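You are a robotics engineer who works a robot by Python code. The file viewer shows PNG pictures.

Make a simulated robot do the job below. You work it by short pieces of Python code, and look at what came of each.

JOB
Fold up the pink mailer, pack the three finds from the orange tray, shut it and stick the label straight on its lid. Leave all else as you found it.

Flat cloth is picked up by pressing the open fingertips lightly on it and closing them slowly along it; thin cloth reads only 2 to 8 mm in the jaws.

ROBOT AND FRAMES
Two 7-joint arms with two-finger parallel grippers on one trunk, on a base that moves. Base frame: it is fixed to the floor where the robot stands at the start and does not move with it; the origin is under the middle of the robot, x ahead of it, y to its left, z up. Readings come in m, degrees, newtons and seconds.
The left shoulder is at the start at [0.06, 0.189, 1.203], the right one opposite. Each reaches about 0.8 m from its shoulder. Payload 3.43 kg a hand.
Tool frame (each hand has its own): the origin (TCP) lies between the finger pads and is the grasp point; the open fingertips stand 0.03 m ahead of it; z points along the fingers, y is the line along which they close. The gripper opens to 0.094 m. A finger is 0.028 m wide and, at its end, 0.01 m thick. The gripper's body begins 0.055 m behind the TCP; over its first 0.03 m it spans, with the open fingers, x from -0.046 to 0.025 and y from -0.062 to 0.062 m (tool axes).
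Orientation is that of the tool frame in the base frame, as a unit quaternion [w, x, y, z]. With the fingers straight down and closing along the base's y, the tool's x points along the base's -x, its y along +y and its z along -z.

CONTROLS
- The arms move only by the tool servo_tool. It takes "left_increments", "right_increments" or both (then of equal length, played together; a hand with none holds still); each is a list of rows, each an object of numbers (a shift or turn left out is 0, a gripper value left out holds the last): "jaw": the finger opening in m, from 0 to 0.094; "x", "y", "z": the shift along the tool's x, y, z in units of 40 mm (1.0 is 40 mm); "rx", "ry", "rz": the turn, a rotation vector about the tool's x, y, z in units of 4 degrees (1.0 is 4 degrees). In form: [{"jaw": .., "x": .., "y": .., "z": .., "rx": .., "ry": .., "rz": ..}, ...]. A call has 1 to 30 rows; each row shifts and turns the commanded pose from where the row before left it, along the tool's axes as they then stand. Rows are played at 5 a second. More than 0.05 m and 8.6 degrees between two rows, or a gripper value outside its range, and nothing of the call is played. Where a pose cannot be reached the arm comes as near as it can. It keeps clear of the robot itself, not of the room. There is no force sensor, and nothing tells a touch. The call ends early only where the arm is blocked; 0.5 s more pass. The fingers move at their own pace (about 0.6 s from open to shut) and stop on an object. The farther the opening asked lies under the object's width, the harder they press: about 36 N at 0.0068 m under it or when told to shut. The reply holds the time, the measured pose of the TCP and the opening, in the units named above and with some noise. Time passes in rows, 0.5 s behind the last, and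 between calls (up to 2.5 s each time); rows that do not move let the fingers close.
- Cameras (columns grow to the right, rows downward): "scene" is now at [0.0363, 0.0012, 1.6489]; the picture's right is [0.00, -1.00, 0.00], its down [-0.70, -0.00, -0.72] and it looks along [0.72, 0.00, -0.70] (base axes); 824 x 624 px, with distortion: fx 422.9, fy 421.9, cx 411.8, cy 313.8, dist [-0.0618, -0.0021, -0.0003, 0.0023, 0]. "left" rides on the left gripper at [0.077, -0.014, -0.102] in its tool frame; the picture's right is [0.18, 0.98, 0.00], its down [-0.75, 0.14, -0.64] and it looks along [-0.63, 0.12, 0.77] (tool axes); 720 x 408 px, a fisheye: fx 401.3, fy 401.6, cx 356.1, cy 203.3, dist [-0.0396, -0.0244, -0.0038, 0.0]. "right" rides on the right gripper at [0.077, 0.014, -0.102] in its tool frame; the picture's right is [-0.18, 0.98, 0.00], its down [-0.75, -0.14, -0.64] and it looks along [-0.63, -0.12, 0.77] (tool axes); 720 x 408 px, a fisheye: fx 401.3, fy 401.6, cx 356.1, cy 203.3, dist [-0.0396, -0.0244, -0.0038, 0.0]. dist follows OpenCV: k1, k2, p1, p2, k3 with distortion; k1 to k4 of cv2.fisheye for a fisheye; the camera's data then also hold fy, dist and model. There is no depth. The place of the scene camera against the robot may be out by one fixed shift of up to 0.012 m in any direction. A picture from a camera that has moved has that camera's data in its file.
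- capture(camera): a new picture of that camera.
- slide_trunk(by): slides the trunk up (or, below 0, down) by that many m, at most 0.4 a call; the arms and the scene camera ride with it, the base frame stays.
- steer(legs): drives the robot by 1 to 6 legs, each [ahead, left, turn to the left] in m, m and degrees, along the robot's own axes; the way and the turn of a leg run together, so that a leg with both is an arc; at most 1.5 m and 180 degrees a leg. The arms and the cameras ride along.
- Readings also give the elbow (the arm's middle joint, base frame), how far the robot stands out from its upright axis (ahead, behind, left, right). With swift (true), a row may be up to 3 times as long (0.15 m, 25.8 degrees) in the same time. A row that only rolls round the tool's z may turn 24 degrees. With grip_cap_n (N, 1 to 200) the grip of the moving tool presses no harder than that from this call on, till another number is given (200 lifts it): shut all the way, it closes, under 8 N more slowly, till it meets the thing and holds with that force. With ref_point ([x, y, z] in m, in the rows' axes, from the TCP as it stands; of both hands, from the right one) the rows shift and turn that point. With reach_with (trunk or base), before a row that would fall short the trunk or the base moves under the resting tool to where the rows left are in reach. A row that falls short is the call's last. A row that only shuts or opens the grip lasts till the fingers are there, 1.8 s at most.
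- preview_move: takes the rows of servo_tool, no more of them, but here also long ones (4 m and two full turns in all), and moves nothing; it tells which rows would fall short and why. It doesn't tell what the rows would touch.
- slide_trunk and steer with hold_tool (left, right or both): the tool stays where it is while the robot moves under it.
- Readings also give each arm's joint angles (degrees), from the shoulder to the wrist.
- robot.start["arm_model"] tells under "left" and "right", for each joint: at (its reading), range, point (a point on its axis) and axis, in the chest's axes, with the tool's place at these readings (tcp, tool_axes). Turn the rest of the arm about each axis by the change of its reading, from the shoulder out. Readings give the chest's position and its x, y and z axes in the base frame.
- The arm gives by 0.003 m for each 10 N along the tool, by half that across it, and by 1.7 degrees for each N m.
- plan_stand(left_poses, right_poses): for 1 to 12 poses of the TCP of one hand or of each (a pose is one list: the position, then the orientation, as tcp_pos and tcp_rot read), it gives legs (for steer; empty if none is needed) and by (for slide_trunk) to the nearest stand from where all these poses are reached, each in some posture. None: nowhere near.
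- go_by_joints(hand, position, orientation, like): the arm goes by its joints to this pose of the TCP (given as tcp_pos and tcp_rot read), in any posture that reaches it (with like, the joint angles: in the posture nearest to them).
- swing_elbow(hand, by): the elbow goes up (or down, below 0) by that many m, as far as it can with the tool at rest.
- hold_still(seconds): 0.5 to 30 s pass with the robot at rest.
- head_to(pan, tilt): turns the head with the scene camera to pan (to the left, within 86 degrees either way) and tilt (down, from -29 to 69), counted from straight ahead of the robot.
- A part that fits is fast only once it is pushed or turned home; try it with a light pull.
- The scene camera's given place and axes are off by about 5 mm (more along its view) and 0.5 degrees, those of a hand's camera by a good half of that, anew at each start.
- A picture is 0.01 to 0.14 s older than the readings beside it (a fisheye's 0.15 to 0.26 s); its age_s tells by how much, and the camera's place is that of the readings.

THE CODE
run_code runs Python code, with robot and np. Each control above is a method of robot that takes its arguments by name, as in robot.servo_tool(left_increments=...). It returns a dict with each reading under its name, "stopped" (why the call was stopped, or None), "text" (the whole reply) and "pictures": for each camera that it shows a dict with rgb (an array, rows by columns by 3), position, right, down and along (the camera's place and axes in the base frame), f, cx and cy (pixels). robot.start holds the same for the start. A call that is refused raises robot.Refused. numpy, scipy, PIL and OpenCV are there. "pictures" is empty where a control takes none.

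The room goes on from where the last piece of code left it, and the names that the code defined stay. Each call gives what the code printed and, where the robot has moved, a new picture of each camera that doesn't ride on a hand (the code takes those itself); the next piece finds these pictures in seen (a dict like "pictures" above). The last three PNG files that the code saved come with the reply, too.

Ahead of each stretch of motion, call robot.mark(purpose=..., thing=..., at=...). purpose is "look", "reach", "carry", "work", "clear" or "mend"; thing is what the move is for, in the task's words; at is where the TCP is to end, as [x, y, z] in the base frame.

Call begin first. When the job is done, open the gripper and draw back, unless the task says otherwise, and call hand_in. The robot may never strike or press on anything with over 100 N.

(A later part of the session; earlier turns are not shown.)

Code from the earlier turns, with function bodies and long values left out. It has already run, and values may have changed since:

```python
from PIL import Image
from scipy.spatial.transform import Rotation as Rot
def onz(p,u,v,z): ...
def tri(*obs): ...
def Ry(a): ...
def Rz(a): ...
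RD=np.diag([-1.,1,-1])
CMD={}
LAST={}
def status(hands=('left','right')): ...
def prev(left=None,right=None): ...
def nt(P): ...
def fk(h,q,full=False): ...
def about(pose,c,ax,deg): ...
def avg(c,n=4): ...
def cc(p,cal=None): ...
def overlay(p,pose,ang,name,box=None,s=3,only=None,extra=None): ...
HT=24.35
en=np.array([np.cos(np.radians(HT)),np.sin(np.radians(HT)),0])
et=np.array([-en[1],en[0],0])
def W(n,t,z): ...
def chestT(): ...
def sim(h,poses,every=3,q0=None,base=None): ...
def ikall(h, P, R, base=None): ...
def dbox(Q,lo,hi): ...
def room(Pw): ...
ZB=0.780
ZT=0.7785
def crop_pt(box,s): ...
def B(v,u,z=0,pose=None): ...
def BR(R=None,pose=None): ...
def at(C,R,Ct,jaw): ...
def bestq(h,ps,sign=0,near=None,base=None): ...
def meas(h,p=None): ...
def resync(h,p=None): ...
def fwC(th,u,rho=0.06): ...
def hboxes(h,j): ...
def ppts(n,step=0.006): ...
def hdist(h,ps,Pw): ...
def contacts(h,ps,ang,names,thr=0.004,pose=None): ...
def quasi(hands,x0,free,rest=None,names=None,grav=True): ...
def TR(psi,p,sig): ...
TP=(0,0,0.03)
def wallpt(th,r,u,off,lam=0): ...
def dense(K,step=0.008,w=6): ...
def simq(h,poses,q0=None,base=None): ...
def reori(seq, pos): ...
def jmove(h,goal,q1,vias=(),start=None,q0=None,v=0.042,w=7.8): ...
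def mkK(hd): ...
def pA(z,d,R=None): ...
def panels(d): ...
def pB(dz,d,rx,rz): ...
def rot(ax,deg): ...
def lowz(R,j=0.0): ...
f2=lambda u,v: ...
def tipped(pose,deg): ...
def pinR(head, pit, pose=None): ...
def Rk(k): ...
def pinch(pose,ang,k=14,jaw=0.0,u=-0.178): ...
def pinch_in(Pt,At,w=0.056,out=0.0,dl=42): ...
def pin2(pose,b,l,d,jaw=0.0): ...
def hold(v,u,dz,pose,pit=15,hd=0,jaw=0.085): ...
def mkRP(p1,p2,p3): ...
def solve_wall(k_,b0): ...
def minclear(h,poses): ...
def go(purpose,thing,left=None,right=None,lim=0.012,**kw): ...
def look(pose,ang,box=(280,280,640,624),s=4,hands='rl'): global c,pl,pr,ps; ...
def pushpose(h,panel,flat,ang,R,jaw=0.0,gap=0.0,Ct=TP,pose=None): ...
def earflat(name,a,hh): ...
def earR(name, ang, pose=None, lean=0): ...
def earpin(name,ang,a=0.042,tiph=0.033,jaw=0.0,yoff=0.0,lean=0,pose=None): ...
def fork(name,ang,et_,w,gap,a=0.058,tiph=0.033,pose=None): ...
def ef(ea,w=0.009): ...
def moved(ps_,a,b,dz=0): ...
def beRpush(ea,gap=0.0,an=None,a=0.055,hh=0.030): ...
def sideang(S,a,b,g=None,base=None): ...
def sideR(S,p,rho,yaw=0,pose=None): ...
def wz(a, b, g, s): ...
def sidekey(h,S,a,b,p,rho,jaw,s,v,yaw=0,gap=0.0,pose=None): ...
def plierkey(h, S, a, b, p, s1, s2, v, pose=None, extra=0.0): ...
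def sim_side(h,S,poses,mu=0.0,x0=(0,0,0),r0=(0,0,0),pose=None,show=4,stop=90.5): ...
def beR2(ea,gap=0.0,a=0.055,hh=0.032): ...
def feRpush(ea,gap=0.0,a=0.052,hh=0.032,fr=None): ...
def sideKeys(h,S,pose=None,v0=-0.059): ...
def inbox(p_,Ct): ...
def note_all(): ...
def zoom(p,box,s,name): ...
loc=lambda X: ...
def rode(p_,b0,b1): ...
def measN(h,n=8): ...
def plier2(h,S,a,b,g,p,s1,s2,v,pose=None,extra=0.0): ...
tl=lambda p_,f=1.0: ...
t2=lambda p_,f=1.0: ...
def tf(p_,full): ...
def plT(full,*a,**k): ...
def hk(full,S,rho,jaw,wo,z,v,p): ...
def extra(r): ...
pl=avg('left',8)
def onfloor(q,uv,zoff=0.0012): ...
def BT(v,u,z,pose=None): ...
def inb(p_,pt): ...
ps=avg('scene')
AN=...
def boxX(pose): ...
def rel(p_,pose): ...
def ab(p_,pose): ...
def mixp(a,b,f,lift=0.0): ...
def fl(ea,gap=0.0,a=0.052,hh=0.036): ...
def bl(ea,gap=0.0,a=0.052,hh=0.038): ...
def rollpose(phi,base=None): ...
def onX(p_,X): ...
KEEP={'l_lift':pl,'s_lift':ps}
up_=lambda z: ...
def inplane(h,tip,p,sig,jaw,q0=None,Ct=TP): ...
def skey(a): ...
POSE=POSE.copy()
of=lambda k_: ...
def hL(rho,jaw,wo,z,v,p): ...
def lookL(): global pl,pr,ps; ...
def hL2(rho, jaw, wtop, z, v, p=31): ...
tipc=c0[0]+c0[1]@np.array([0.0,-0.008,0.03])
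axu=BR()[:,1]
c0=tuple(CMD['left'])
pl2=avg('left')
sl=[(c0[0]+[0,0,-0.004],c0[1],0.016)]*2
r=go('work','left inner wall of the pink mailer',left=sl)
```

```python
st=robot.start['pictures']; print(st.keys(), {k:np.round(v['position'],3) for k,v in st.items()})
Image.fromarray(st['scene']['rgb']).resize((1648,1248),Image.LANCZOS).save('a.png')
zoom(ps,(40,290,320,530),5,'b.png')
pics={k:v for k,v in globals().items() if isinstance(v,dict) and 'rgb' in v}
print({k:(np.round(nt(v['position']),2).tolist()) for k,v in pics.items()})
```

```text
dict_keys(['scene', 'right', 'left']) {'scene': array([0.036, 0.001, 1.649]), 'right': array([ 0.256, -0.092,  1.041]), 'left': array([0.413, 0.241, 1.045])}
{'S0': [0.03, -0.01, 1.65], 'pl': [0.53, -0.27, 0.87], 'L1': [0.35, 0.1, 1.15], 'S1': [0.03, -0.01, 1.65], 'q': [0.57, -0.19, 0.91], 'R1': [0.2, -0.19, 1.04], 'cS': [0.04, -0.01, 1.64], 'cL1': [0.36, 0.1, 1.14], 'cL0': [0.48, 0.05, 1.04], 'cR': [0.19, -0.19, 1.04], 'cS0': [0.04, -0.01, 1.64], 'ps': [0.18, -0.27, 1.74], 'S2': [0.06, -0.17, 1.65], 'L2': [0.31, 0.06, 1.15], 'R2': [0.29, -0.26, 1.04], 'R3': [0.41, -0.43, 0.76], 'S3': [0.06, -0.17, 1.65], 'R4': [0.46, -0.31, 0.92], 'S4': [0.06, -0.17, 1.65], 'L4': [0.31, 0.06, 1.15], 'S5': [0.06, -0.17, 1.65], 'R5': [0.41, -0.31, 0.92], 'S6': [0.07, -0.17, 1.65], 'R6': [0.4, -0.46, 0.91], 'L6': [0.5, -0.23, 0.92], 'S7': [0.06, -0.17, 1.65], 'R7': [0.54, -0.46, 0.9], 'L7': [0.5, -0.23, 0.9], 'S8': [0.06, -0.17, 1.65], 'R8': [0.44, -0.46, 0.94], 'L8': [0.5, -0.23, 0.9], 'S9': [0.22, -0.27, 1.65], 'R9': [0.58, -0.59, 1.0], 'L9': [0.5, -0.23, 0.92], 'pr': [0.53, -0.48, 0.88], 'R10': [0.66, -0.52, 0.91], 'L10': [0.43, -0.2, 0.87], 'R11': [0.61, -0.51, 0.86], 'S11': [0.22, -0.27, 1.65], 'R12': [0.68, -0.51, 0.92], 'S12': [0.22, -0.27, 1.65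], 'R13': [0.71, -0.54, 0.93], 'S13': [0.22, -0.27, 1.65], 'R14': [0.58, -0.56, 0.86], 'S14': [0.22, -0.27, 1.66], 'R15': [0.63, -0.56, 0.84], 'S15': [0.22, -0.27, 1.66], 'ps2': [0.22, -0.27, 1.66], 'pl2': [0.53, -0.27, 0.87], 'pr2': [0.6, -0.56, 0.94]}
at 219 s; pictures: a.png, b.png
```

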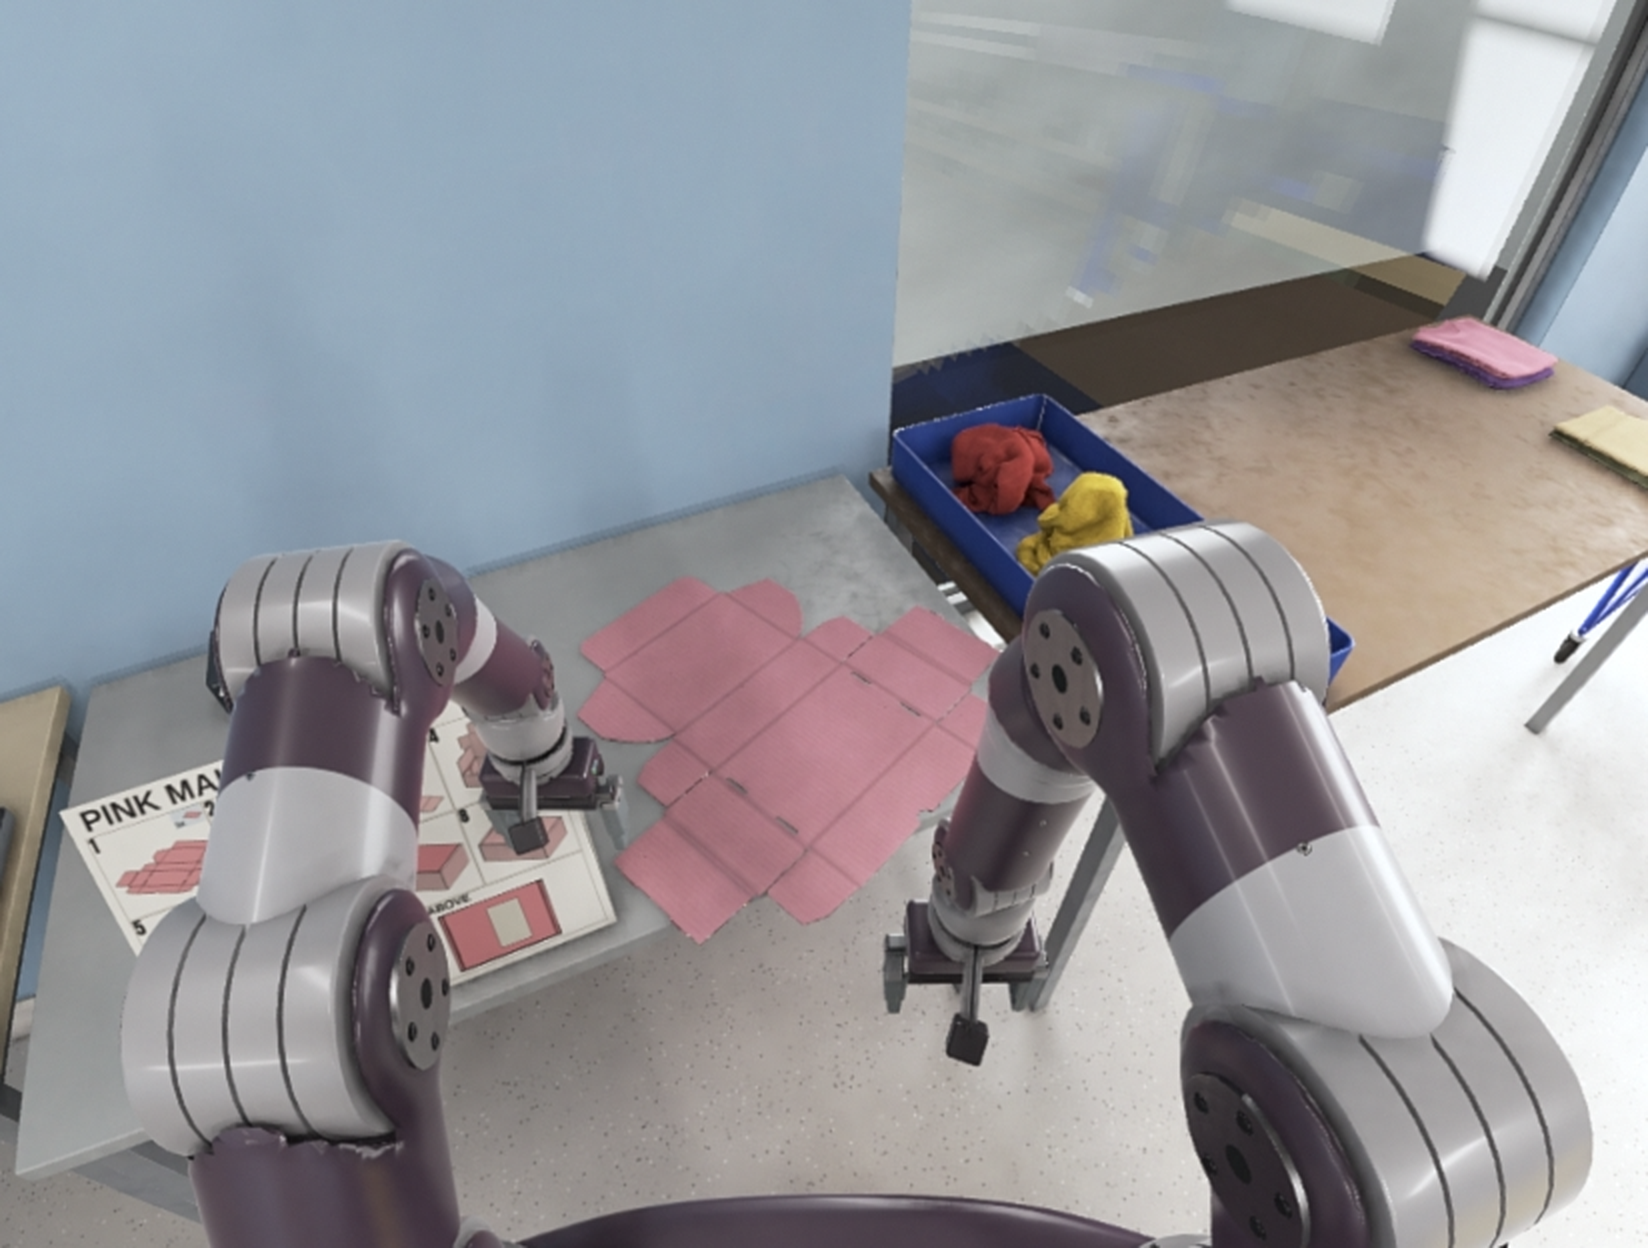

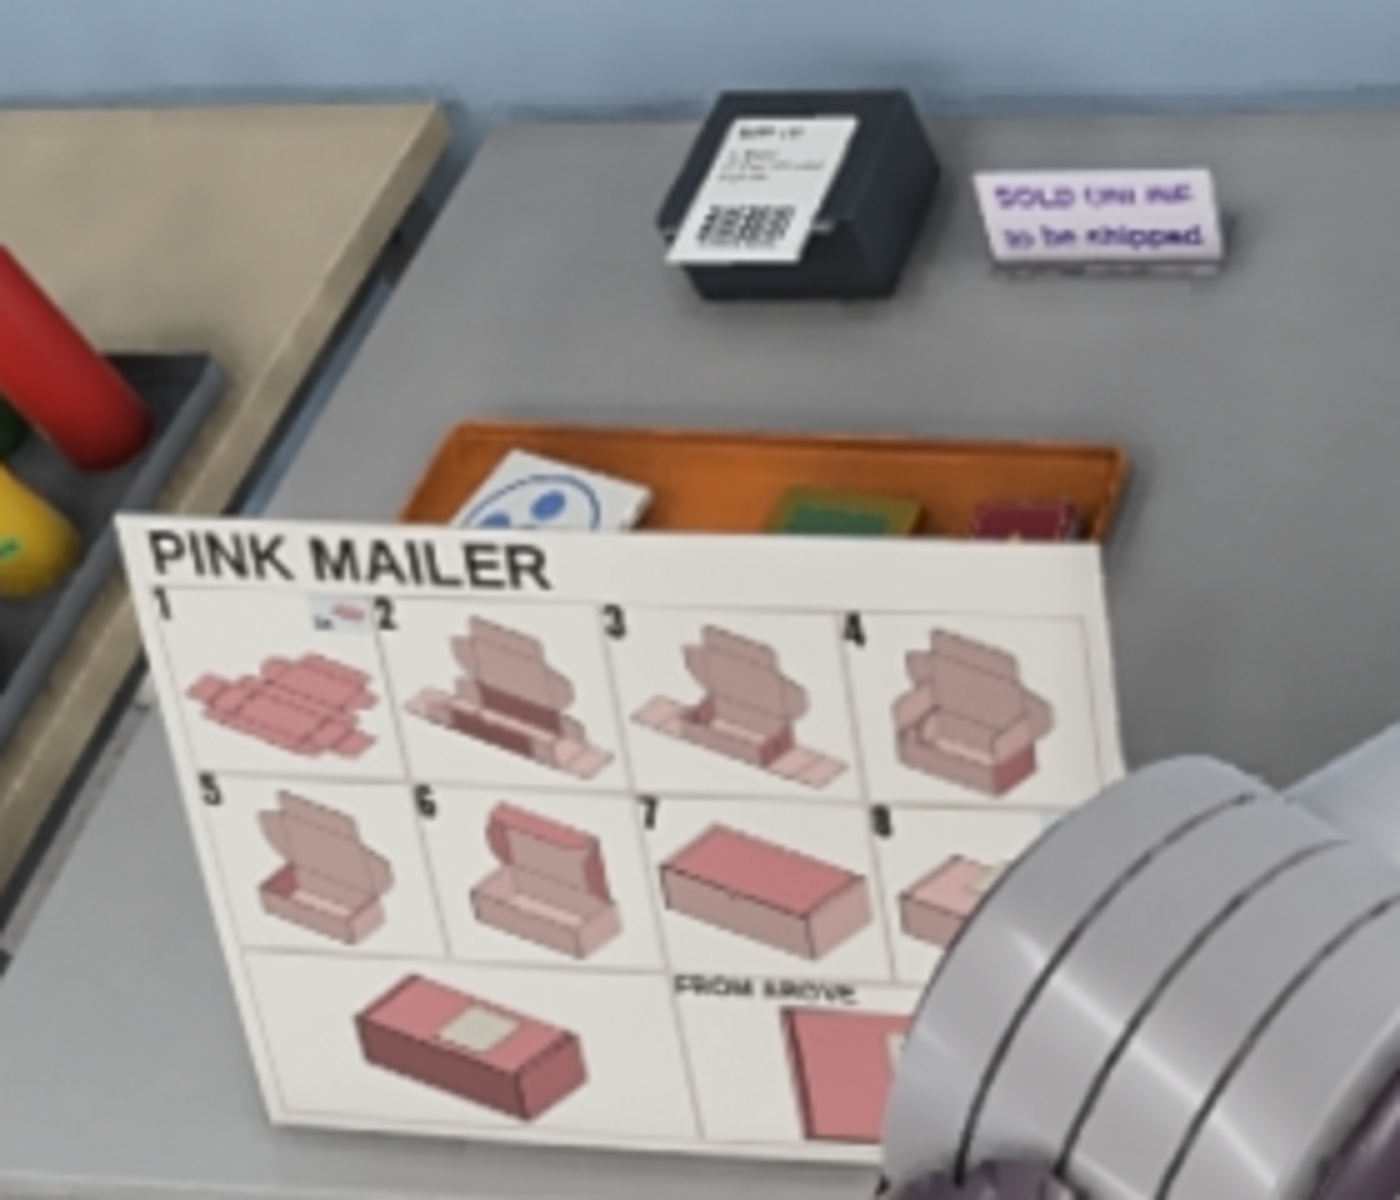

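```python
LA=KEEP['l_lift']; LB=pl; SB=ps; KEEP['l_low']=pl; KEEP['s_low']=ps
zoom(LA,(540,0,720,360),4,'a.png'); zoom(LB,(530,130,720,310),7,'b.png'); zoom(SB,(110,295,300,410),8,'c.png')
```

```text
at 219 s; pictures: a.png, b.png, c.png
```

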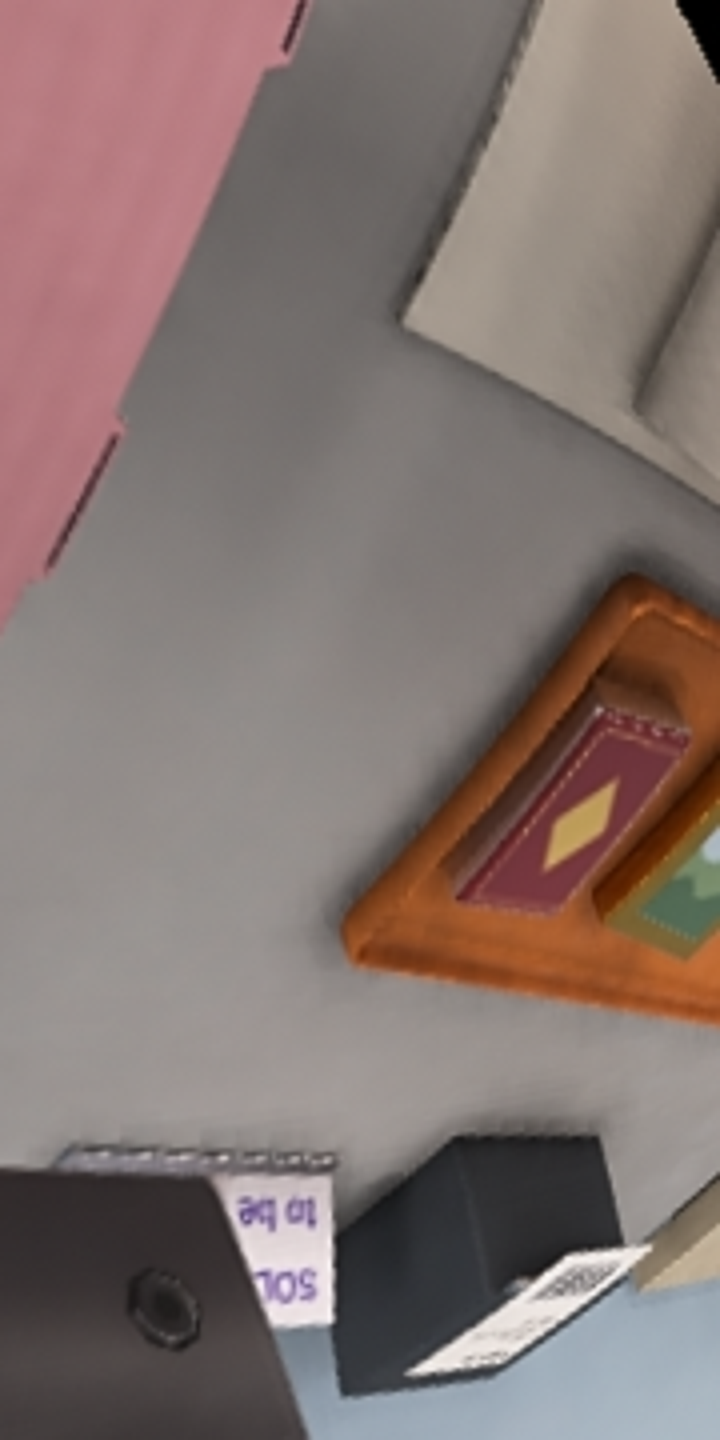

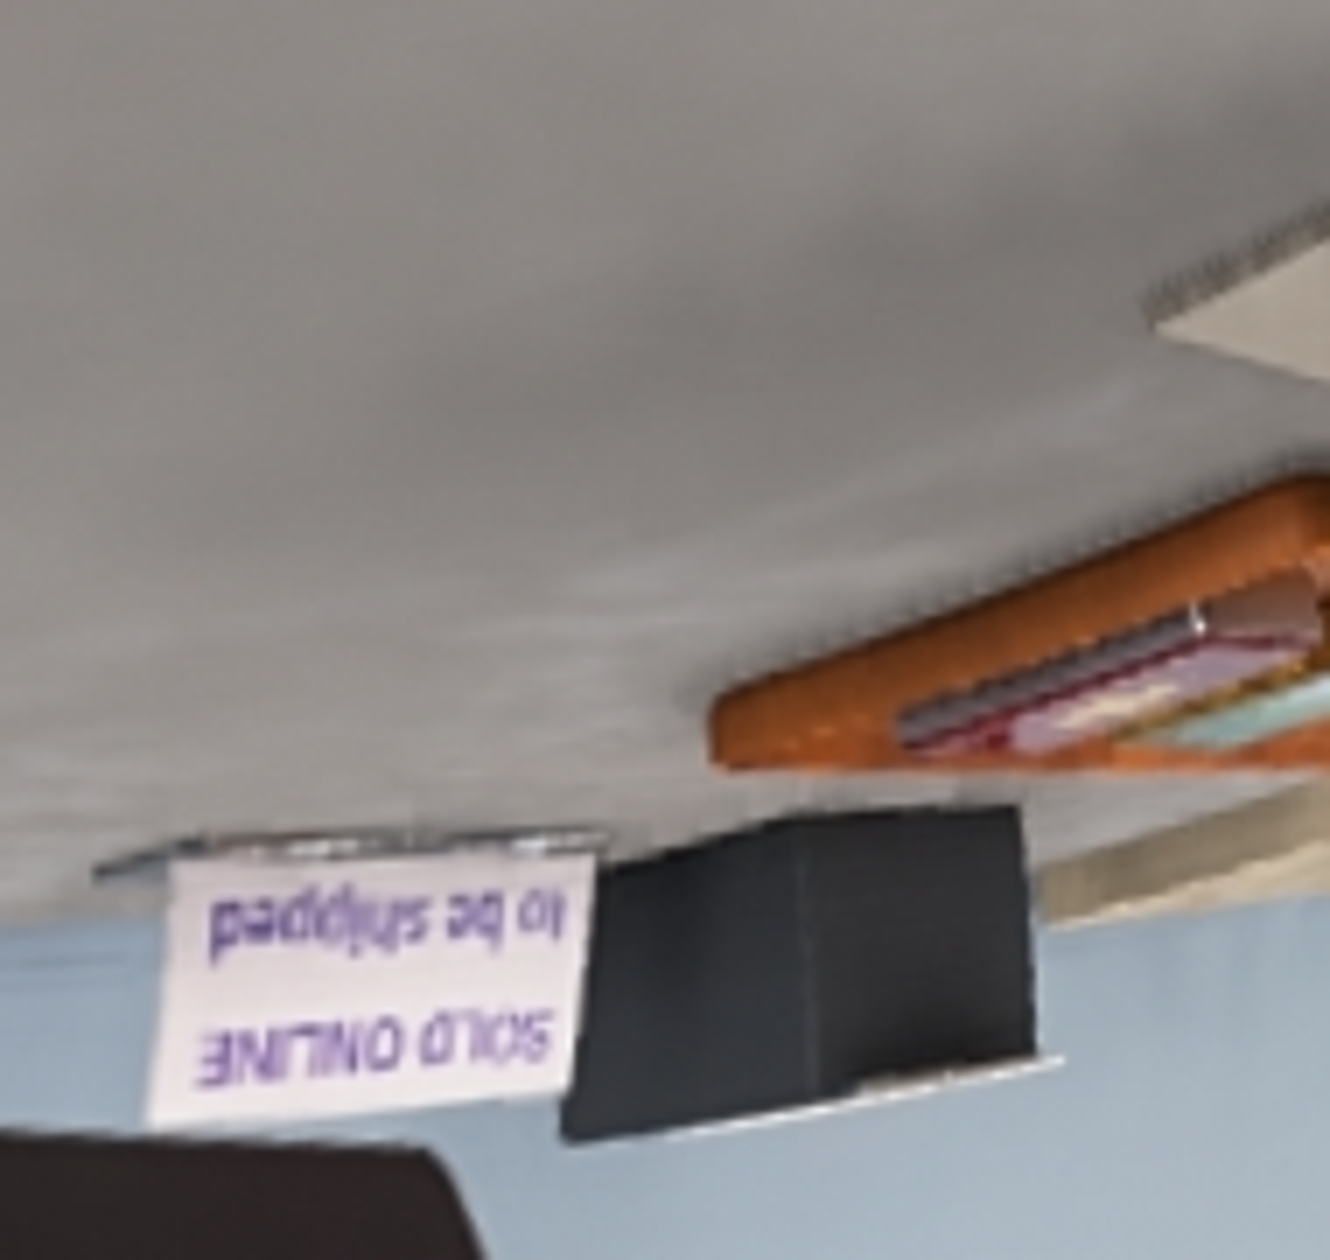

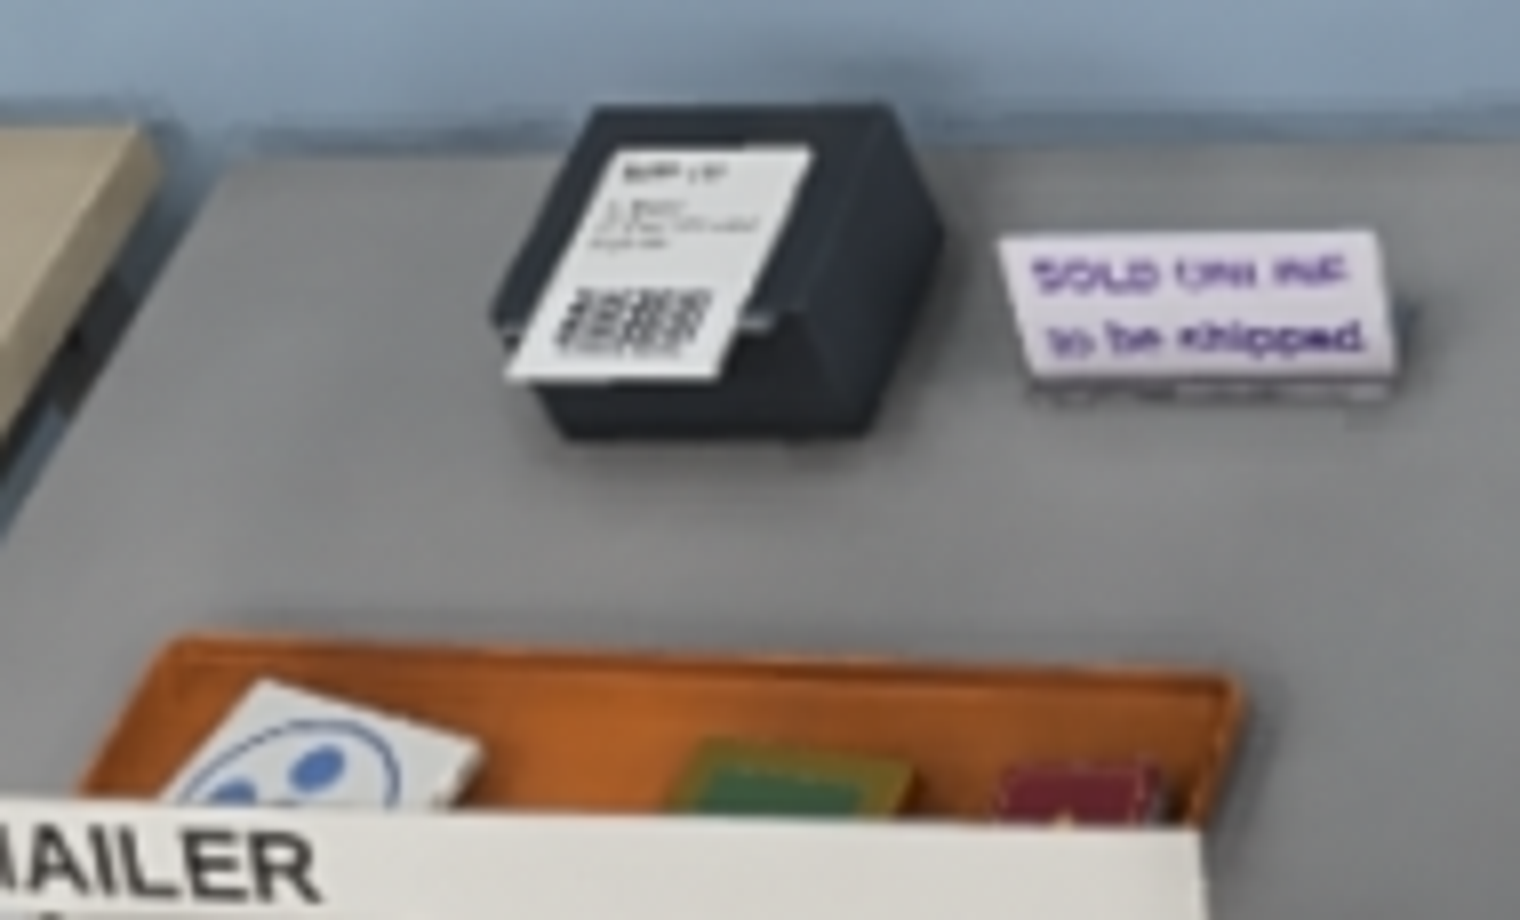

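```python
a_=crop_pt((540,0,720,360),4); b_=crop_pt((530,130,720,310),7); c_=crop_pt((110,295,300,410),8); d_=crop_pt((40,290,320,530),5)
qA,qB,qS=cc(LA),cc(LB),cc(SB)
def T3(name,*o):
    X,e=tri(*[(q,*uv) for q,uv in o]); print(name,np.round(nt(X),4),e); return X
T3('label FL',(qA,a_(652,1246)),(qB,b_(1063,1058)),(qS,c_(506,379)))
T3('label FR',(qA,a_(567,1250)),(qS,c_(719,376)))
T3('label BR',(qA,a_(407,1374)),(qS,c_(811,147)))
T3('label BL',(qA,a_(495,1373)),(qS,c_(618,150)))
T3('disp base FR',(qA,a_(455,1137)),(qB,b_(795,818)),(qS,c_(865,432)))
T3('disp base FL',(qA,a_(598,1137)),(qB,b_(1020,805)),(qS,c_(565,437)))
T3('disp top BR',(qA,a_(342,1396)),(qB,b_(562,1142)),(qS,c_(890,105)))
T3('disp top FR',(qB,b_(815,1095)),(qS,c_(812,306)))
T3('book BR',(qA,a_(457,899)),(qB,b_(900,750)),(qS,c_(1160,765)))
T3('book BL',(qA,a_(556,913)),(qS,c_(1010,762)))
T3('book FR',(qA,a_(597,708)),(qB,b_(1200,637)))
T3('book FL',(qA,a_(690,733)),(qB,b_(1322,640)))
T3('frame BR',(qA,a_(605,922)),(qS,c_(915,762)))
T3('frame BL',(qA,a_(686,958)),(qS,c_(702,738)))
T3('tray BR',(qA,a_(352,966)),(qB,b_(715,770)),(qS,c_(1238,678)))
for nme,uv,z in (('tray BL',c_(175,635),0.80),('tile B',c_(266,678),0.795),('tile R',c_(482,745),0.795),('tile L..',c_(163,800),0.795),('sign bl',c_(1030,395),0.78),('sign br',c_(1390,395),0.78),('stand TL',d_(115,513),1.046),('stand TR',d_(1101,545),1.046),('stand BL',d_(270,1122),0.782),('table BL',c_(235,150),ZT),('nb BR',c_(135,122),0.80)):
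    print(nme,np.round(nt(onz(qS,*uv,z)),3))
for nme,uv,z in (('stand foot',a_(402,325),0.781),('strut',a_(638,410),0.781),('tray FR',a_(635,575),0.78)): print(nme,np.round(nt(onz(qA,*uv,z)),3))
```

```text
label FL [0.9837 0.4022 0.8543] [0.0013, 0.0054, 0.0057]
label FR [0.98   0.3251 0.8538] [0.0013, 0.0013]
label BR [1.0936 0.327  0.8568] [0.002, 0.002]
label BL [1.0935 0.399  0.8603] [0.0054, 0.0054]
disp base FR [1.0165 0.3066 0.782 ] [0.0012, 0.0011, 0.0022]
disp base FL [1.0156 0.424  0.7814] [0.0019, 0.0004, 0.0022]
disp top BR [1.1195 0.305  0.8544] [0.002, 0.0012, 0.0025]
disp top FR [1.0134 0.3027 0.8529] [0.0004, 0.0004]
book BR [0.8534 0.1482 0.7987] [0.0016, 0.0013, 0.0028]
book BL [0.8527 0.2005 0.7991] [0.0011, 0.0011]
book FR [0.7739 0.1443 0.7985] [0.0002, 0.0002]
book FL [0.771  0.1959 0.7988] [0.0003, 0.0003]
frame BR [0.8544 0.2344 0.7975] [0.0015, 0.0015]
frame BL [0.8674 0.3141 0.7948] [0.0025, 0.0025]
tray BR [0.8919 0.132  0.7954] [0.0028, 0.0011, 0.0024]
tray BL [0.905 0.521 0.8  ]
tile B [0.89  0.483 0.795]
tile R [0.861 0.392 0.795]
tile L.. [0.838 0.497 0.795]
sign bl [1.034 0.25  0.78 ]
sign br [1.032 0.111 0.78 ]
stand TL [0.668 0.444 1.046]
stand TR [0.656 0.023 1.046]
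stand BL [0.519 0.451 0.782]
table BL [1.174 0.631 0.778]
nb BR [1.169 0.662 0.8  ]
stand foot [0.704 0.024 0.781]
strut [0.697 0.11  0.781]
tray FR [0.742 0.148 0.78 ]
at 219 s; pictures: none, as the robot has not moved
```

```python
def R2q(R):
    q=Rot.from_matrix(R).as_quat(); return [float(q[3]),float(q[0]),float(q[1]),float(q[2])]
def TT(psi,p,sig): return Rz(HT)@Rz(psi)@Ry(-p)@Rz(sig-psi)@RD
def stand_for(left=None,right=None,show=False):
    f=lambda L:[list(map(float,k[0]))+R2q(k[1]) for k in L]
    kw={}
    if left: kw['left_poses']=f(left)
    if right: kw['right_poses']=f(right)
    r=robot.plan_stand(**kw)
    if show: print(r['text'])
    legs=r.get('legs'); 
    if legs is None: return None
    x,y,h=LAST['robot x, y, heading']
    for a,l,tu in legs:
        N=20
        for i in range(N):
            hh=np.radians(h+tu*(i+0.5)/N); x+=(a*np.cos(hh)-l*np.sin(hh))/N; y+=(a*np.sin(hh)+l*np.cos(hh))/N
        h+=tu
    return np.round(nt([x,y,0])[:2],3),round(h-HT,1),r.get('by')
print(stand_for(left=[(W(0.81,0.3,0.82),TT(0,0,0))],show=True))
for n_ in (0.85,0.9,0.95,1.0,1.05,1.1): print(n_,stand_for(left=[(W(n_,-0.1,0.82),TT(0,0,0))]))
print(robot.start['text'])
```

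```text
legs: [[0.225, 0.15, 0.0]]
by: -0.1
(array([ 0.371, -0.119]), -0.2, -0.1)
0.85 (array([ 0.37 , -0.269]), -0.2, -0.1)
0.9 (array([ 0.445, -0.27 ]), -0.2, 0.0)
0.95 (array([ 0.445, -0.27 ]), -0.2, -0.1)
1.0 (array([ 0.52, -0.27]), -0.2, -0.1)
1.05 (array([ 0.52, -0.27]), -0.2, -0.2)
1.1 (array([ 0.52 , -0.195]), -15.2, -0.1)
clock: 0.0
left_tcp_pos: [0.4901, 0.2551, 0.9432]
left_tcp_rot: [-0.001, 0.0, 1.0, 0.0]
left_opening: 0.0941
left_joint angles: [8.7, 42.0, 20.7, 85.9, 0.0, 31.3, -8.7]
left_elbow: [0.3198, 0.2283, 1.3611]
right_tcp_pos: [0.3332, -0.1058, 0.9411]
right_tcp_rot: [-0.001, 0.0, 1.0, 0.0]
right_opening: 0.0942
right_joint angles: [-16.9, 23.8, 31.5, 117.2, -0.1, 7.5, 17.0]
right_elbow: [0.2622, -0.1233, 1.4084]
trunk travel left (down, up): [-0.775, 0.215]
robot x, y, heading: [-0.0013, 0.0035, 0.4]
stands out: [0.538, 0.23, 0.317, 0.27]
chest position: [0.0025, 0.0006, 1.2024]
chest axes: [[1.0, 0.0, -0.0018], [0.0, 1.0, -0.0005], [0.0018, 0.0005, 1.0]]
head pan, tilt: [0.2, 44.1]
at 219 s; pictures: scene
```

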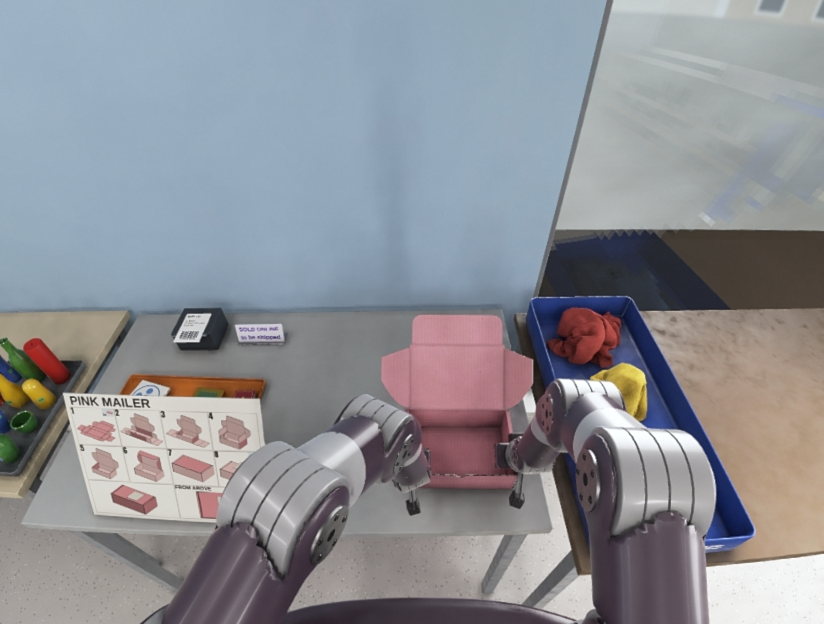

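```python
def dstand(Q):
    n_,t_,z_=Q.T; n_=n_-0.028*(t_-0.235)
    d1=((0.513+0.556*(z_-0.778))-n_)*0.874; d2=(n_-(0.705-0.15*(z_-0.778)))*0.989
    dp=np.maximum(d1,d2); top=np.hypot(n_-0.663,z_-1.046)
    dp=np.where((z_>1.046)&(((n_-0.663)*0.486+(z_-1.046)*0.874)>0)&((-(n_-0.663)*0.148+(z_-1.046)*0.989)>0),top,dp)
    dt=np.maximum(0.020-t_,t_-0.455)
    return np.where((dp>0)&(dt>0),np.hypot(dp,dt),np.maximum(dp,dt))
def room(Pw):
    Q=np.c_[Pw@en,Pw@et,Pw[:,2]]
    return {'table':dbox(Q,(0.4915,-0.574,0.745),(1.18,0.63,0.776)),'nb':dbox(Q,(0.40,-2,0.745),(1.15,-0.608,0.793)),'bin':dbox(Q,(0.43,-0.96,0.79),(1.13,-0.645,0.88)),
      'sheet':dstand(Q),'sign':dbox(Q,(1.02,0.10,0.77),(1.09,0.26,0.85)),'wall':1.19-Q[:,0]}
def armclear(h,q,base=None):
    c_,A=chestT() if base is None else (W(*base[:3]),Rz(base[3]))
    pts=fk(h,q,True)[2]@A.T+c_; o={}
    for a,b,rad in ((1,2,0.068),(2,3,0.065),(3,4,0.058),(4,5,0.047),(5,6,0.045)):
        Pw=pts[a]+(pts[b]-pts[a])*np.linspace(0,1,8)[:,None]
        for k,v in room(Pw).items(): o[k]=min(o.get(k,9),float(v.min())-rad)
    return o
def feas(h,k_,base,sign=0):
    sols=[s for s in ikall(h,k_[0],k_[1],base) if s[0][5]*sign>=0]
    if not sols: return None
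    q,mg=max(sols,key=lambda s:s[1]); return round(mg),round(armclear(h,q,base)['sheet'],3)
G={'book':(W(0.813,0.172,0.815),90),'frame':(W(0.806,0.283,0.815),-9),'tile':(W(0.835,0.45,0.815),-16)}
for nb,tb,zb in [(0.28,0.0,1.29),(0.31,-0.04,1.29),(0.31,0.0,1.29),(0.31,0.04,1.29),(0.34,-0.04,1.29),(0.34,0.0,1.29),(0.31,0.0,1.23),(0.28,0.04,1.23)]:
    base=(nb,tb,zb,HT); out=[]
    for nm,(P,sg) in G.items():
        psi=np.degrees(np.arctan2(nt(P)[1]-tb-0.189,nt(P)[0]-nb-0.06))
        out.append((nm,[feas('left',(P,TT(psi,p,sg)),base,1) for p in (0,6)]))
    for tx in (-0.2,-0.26,-0.30): out.append((tx,feas('left',(W(0.665,tx,0.825),TT(0,0,-90)),base,1)))
    print((nb,tb,zb),out)
```

```text
(0.28, 0.0, 1.29) [('book', [(26, 0.074), (37, 0.061)]), ('frame', [(26, 0.066), (36, 0.052)]), ('tile', [None, None]), (-0.2, (17, 0.136)), (-0.26, None), (-0.3, None)]
(0.31, -0.04, 1.29) [('book', [(33, 0.084), (43, 0.07)]), ('frame', [(31, 0.073), (40, 0.059)]), ('tile', [None, None]), (-0.2, (31, 0.156)), (-0.26, (18, 0.175)), (-0.3, None)]
(0.31, 0.0, 1.29) [('book', [(33, 0.084), (43, 0.07)]), ('frame', [(32, 0.074), (43, 0.06)]), ('tile', [None, (19, 0.053)]), (-0.2, (23, 0.144)), (-0.26, None), (-0.3, None)]
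(0.31, 0.04, 1.29) [('book', [(32, 0.083), (43, 0.069)]), ('frame', [(34, 0.076), (44, 0.061)]), ('tile', [(12, 0.062), (26, 0.063)]), (-0.2, (11, 0.116)), (-0.26, None), (-0.3, None)]
(0.34, -0.04, 1.29) [('book', [(39, 0.089), (49, 0.075)]), ('frame', [(37, 0.079), (46, 0.064)]), ('tile', [None, (20, 0.06)]), (-0.2, (35, 0.159)), (-0.26, (23, 0.186)), (-0.3, (11, 0.161))]
(0.34, 0.0, 1.29) [('book', [(39, 0.089), (49, 0.075)]), ('frame', [(39, 0.079), (48, 0.065)]), ('tile', [(15, 0.074), (28, 0.069)]), (-0.2, (27, 0.149)), (-0.26, (11, 0.141)), (-0.3, None)]
(0.31, 0.0, 1.23) [('book', [(33, 0.084), (43, 0.069)]), ('frame', [(33, 0.075), (43, 0.06)]), ('tile', [(9, 0.057), (23, 0.06)]), (-0.2, (24, 0.145)), (-0.26, (9, 0.143)), (-0.3, None)]
(0.28, 0.04, 1.23) [('book', [(26, 0.074), (37, 0.06)]), ('frame', [(28, 0.068), (38, 0.054)]), ('tile', [(5, 0.042), (20, 0.052)]), (-0.2, (9, 0.115)), (-0.26, None), (-0.3, None)]
at 219 s; pictures: none, as the robot has not moved
```

```python
def boxfor(base,a=0.41,l=-0.14):
    P=W(base[0],base[1],ZB)+Rz(base[3])@np.array([a,l,0]); return np.r_[P,base[3],0,0]
for nb,tb,zb,hd in [(0.285,0.0,1.29,-20),(0.285,0.03,1.29,-20),(0.30,0.0,1.29,-20),(0.30,0.03,1.29,-20),(0.29,0.03,1.29,-25),(0.29,0.05,1.29,-25),(0.29,0.03,1.25,-25)]:
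    base=(nb,tb,zb,HT+hd); out=[]; sh=nt(W(nb,tb,0)+Rz(base[3])@np.array([0.06,0.189,0]))
    for nm,(P,sg) in G.items():
        psi=np.degrees(np.arctan2(nt(P)[1]-sh[1],nt(P)[0]-sh[0]))
        out.append((nm,[feas('left',(P,TT(psi,p,sg if nm!='book' else -90)),base,1) for p in (0,6)]))
    X=boxfor(base); out.append(('box',np.round(nt(X[:3])[:2],3).tolist(),round(nt(B(-0.08,-0.125,0,X))[0],3),feas('left',(B(0,0.02,0.045,X),TT(0,0,hd-90)),base,1)))
    out.append(('tuck',[feas('right',(B(0.228,-0.05,0.21,X),TT(hd,p,hd)),base,1) for p in (0,10,20)]))
    print((nb,tb,zb,hd),np.round(sh[:2],2),out)
```

```text
(0.285, 0.0, 1.29, -20) [0.41 0.16] [('book', [(41, 0.089), (50, 0.075)]), ('frame', [(38, 0.079), (48, 0.065)]), ('tile', [(9, 0.059), (24, 0.066)]), ('box', [0.622, -0.272], np.float64(0.504), (28, 0.198)), ('tuck', [None, (16, 0.376), (34, 0.379)])]
(0.285, 0.03, 1.29, -20) [0.41 0.19] [('book', [(41, 0.089), (50, 0.075)]), ('frame', [(40, 0.079), (50, 0.066)]), ('tile', [(17, 0.078), (29, 0.072)]), ('box', [0.622, -0.242], np.float64(0.504), (28, 0.173)), ('tuck', [None, (16, 0.357), (34, 0.352)])]
(0.3, 0.0, 1.29, -20) [0.42 0.16] [('book', [(44, 0.089), (53, 0.075)]), ('frame', [(41, 0.079), (50, 0.066)]), ('tile', [(15, 0.077), (28, 0.072)]), ('box', [0.637, -0.272], np.float64(0.519), (28, 0.195)), ('tuck', [None, (16, 0.372), (34, 0.382)])]
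(0.3, 0.03, 1.29, -20) [0.42 0.19] [('book', [(44, 0.089), (53, 0.075)]), ('frame', [(43, 0.079), (52, 0.066)]), ('tile', [(21, 0.085), (32, 0.077)]), ('box', [0.637, -0.242], np.float64(0.519), (28, 0.171)), ('tuck', [None, (16, 0.352), (34, 0.356)])]
(0.29, 0.03, 1.29, -25) [0.42 0.18] [('book', [(44, 0.089), (53, 0.075)]), ('frame', [(43, 0.079), (52, 0.066)]), ('tile', [(20, 0.085), (32, 0.078)]), ('box', [0.602, -0.27], np.float64(0.477), (28, 0.198)), ('tuck', [None, (16, 0.376), (34, 0.381)])]
(0.29, 0.05, 1.29, -25) [0.42 0.2 ] [('book', [(44, 0.089), (53, 0.075)]), ('frame', [(44, 0.079), (53, 0.065)]), ('tile', [(24, 0.089), (34, 0.079)]), ('box', [0.602, -0.25], np.float64(0.477), (28, 0.183)), ('tuck', [None, (16, 0.363), (34, 0.363)])]
(0.29, 0.03, 1.25, -25) [0.42 0.18] [('book', [(44, 0.089), (53, 0.075)]), ('frame', [(43, 0.079), (51, 0.066)]), ('tile', [(22, 0.087), (32, 0.078)]), ('box', [0.602, -0.27], np.float64(0.477), (29, 0.199)), ('tuck', [None, (13, 0.362), (32, 0.38)])]
at 219 s; pictures: none, as the robot has not moved
```

```python
AN.update(outL=90,topL=85,inL=95,feL=90,beL=90,front=89.5,back=90,lid=-50,dustR=30,dustL=0)
bx,by,bh=LAST['robot x, y, heading']; bnow=(*nt([bx,by,0])[:2],1.29,bh)
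XT=boxfor(bnow); XT[2]+=0.016; print(nt(XT[:3]))
GR=rel(CMD['right'],POSE+np.r_[0.001*et,0.5,0,0]); print(GR[0])
c0=tuple(CMD['left']); tip0=c0[0]+c0[1]@np.array(TP); print(np.round(nt(tip0),3))
park=W(bnow[0],bnow[1],0)+Rz(bh)@np.array([0.435,0.03,0.975])
k1=(c0[0]+[0,0,0.012],c0[1],0.028); k2=(c0[0]+[0,0,0.042]-BR()[:,1]*0.001,TR(2,34,0),0.03)
k3=at(tip0+[0,0,0.085]-0.008*en,TR(-9,32,-1),TP,0.034)
k4=at(tip0+[0,0,0.12]-0.022*en+0.004*et,TR(-20,28,-3),TP,0.045)
tr=[]
t4=k4[0]+k4[1]@np.array(TP)
for f,p_,sg,j in ((0.35,22,-5,0.06),(0.62,15,-7,0.075),(0.82,8,-9,0.088),(0.95,3,-10,0.094),(1,0.5,-10,0.094)):
    k_,psi=inplane('left',t4+(park-t4)*f,p_,sg,j); tr.append(k_); print(round(psi,1),end=' ')
sl=[k1,k2,k3,k4]+tr
print([round(np.degrees(Rot.from_matrix(a[1].T@b[1]).magnitude()),1) for a,b in zip([c0]+sl[:-1],sl)])
X0=POSE+np.r_[0.001*et,0.5,0,0]
Xs=[mixp(X0,XT,f,l) for f,l in ((0,0),(0,0),(0,0.002),(0.08,0.008),(0.3,0.008),(0.58,0.005),(0.82,0.002),(0.96,0),(1,0))]; sr=[ab(GR,X) for X in Xs]
for p_,X in zip(sl,Xs): print(contacts('left',p_,AN,['outL','inL','back','lid','dustL','front'],0.02,pose=X))
sim('left',sl,1); prev(left=sl,right=sr)
```

```text
[ 0.5545 -0.41    0.796 ]
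[-0.0226 -0.1152  0.0429]
[ 0.667 -0.252  0.797]
-20.1 -20.7 -21.2 -21.5 -21.6 [np.float64(0.0), np.float64(3.1), np.float64(6.4), np.float64(6.8), np.float64(6.3), np.float64(7.3), np.float64(7.3), np.float64(5.1), np.float64(2.5)]
{'outL:body': 5.6, 'outL:tip': 15.5, 'outL:shank': 14.1, 'outL:tip2': 9.9, 'outL:shank2': 11.1, 'inL:body': 4.4, 'inL:tip2': 2.6, 'inL:shank2': 3.7, 'front:body': 13.6}
{'outL:tip': 16.0, 'outL:shank': 16.0, 'outL:tip2': 13.5, 'outL:shank2': 13.8, 'inL:tip2': 6.0, 'inL:shank2': 6.3}
{'outL:tip2': 19.7, 'inL:tip2': 15.1}
{}
{}
{}
{}
{}
{}
0 [ 0.65  -0.254  0.834] [-29.  70.  41.  57.  47. -26. -22.] elbow [ 0.46 -0.22  1.26] 
1 [ 0.65  -0.255  0.864] [-27.  62.  46.  60.  41. -24. -16.] elbow [ 0.45 -0.21  1.29] 
2 [ 0.644 -0.249  0.908] [-24.  47.  57.  63.  23. -19.  -2.] elbow [ 0.45 -0.19  1.34] 
3 [ 0.632 -0.243  0.944] [-20.  34.  64.  64.  -2. -10.  19.] elbow [ 0.43 -0.17  1.37] 
4 [ 0.612 -0.241  0.965] [-21.  28.  63.  69.  -3.  -2.  18.] elbow [ 0.42 -0.17  1.4 ] 
5 [ 0.598 -0.24   0.982] [-21.  27.  58.  73.   1.   7.  13.] elbow [ 0.42 -0.17  1.42] 
6 [ 0.588 -0.24   0.994] [-22.  27.  55.  73.   0.  18.  12.] elbow [ 0.42 -0.17  1.43] 
7 [ 0.582 -0.24   1.002] [-22.  28.  52.  72.   0.  25.  11.] elbow [ 0.43 -0.18  1.43] 
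8 [ 0.58  -0.24   1.005] [-22.  29.  51.  71.   0.  29.  11.] elbow [ 0.43 -0.18  1.43] 
left hand would fall short: row 7, 8 (row 7: the arm can't take that pose from this posture; short by 0.013 m and 6.0 degrees; another posture of the arm reaches the last pose; with reach_with the robot looks for a place from which the rows are in reach)
at 219 s; pictures: scene
```

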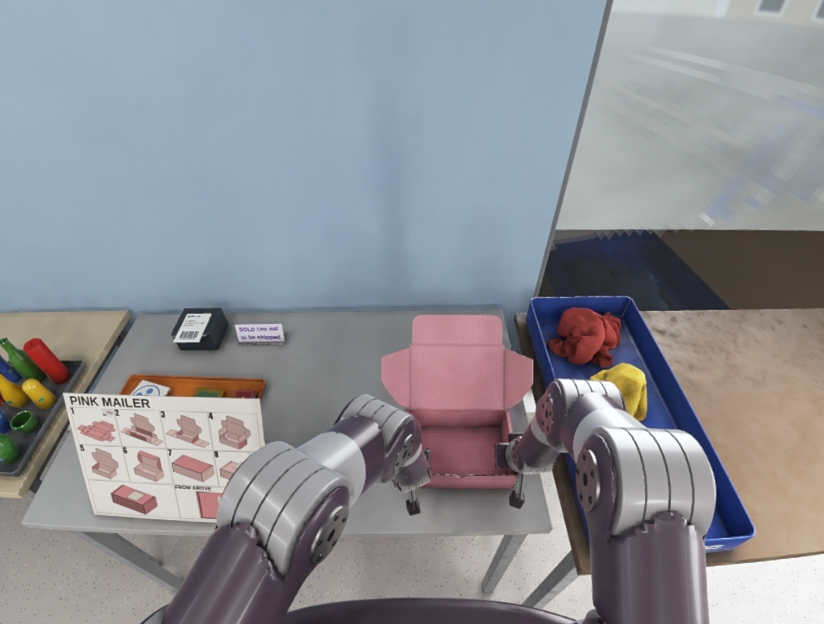

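```python
import io,contextlib
def okprev(left=None,right=None):
    with contextlib.redirect_stdout(io.StringIO()): r=prev(left=left,right=right)
    return 'every row is in reach' in r['text']
def mk(dpsi):
    k4=at(tip0+[0,0,0.12]-0.022*en+0.004*et,TR(-19.5+dpsi,28,-3),TP,0.045); tr=[]
    for f,p_,sg,j in ((0.35,22,-5,0.06),(0.62,15,-7,0.075),(0.82,8,-9,0.088),(0.95,3,-10,0.094),(1,0.5,-10,0.094)):
        tip=t4+(park-t4)*f; k_,psi=inplane('left',tip,p_,sg,j)
        n_=Rz(POSE[3]+psi)@np.array([1,0,0]); Rr=Rot.from_rotvec(n_*np.radians(dpsi*0.4)*min(1,p_/10)).as_matrix()
        tr.append(at(tip,Rr@k_[1],TP,j))
    return [k1,k2,k3,k4]+tr
res={d:okprev(left=mk(d),right=sr) for d in (-4,-3,-2,-1,0,1,2,3,4)}; print(res)
```

```text
{-4: True, -3: True, -2: True, -1: True, 0: False, 1: False, 2: False, 3: False, 4: False}
at 219 s; pictures: scene
```

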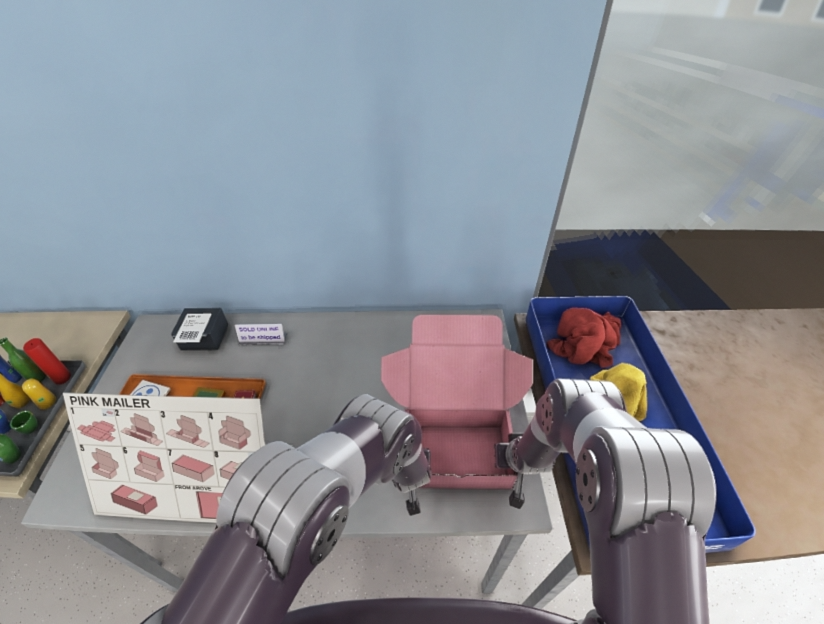

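```python
sl=mk(-2.5)
r=go('carry','pink mailer',left=sl,right=sr)
look(XT,AN,box=(320,300,620,600),hands='l'); zoom(ps,(380,420,560,560),8,'r.png')
```

```text
every row is in reach
t 222.7 rows 9
left pos [0.6294 0.0182 1.0037] err mm [ 2.  -2.3 -1.3] rot err [1.  0.7 0.2] jaw 0.0941 q [-23.5, 31.8, 45.0, 75.0, -2.2, 28.5, 14.8]
right pos [ 0.7057 -0.2553  0.8377] err mm [ 5.1  3.9 -1.2] rot err [-0.6 -0.2 -1.7] jaw 0.0132 q [13.7, 49.3, 66.7, 71.0, -9.2, -32.5, -4.0]
at 223 s; pictures: scene, s.png, l.png, r.png
```

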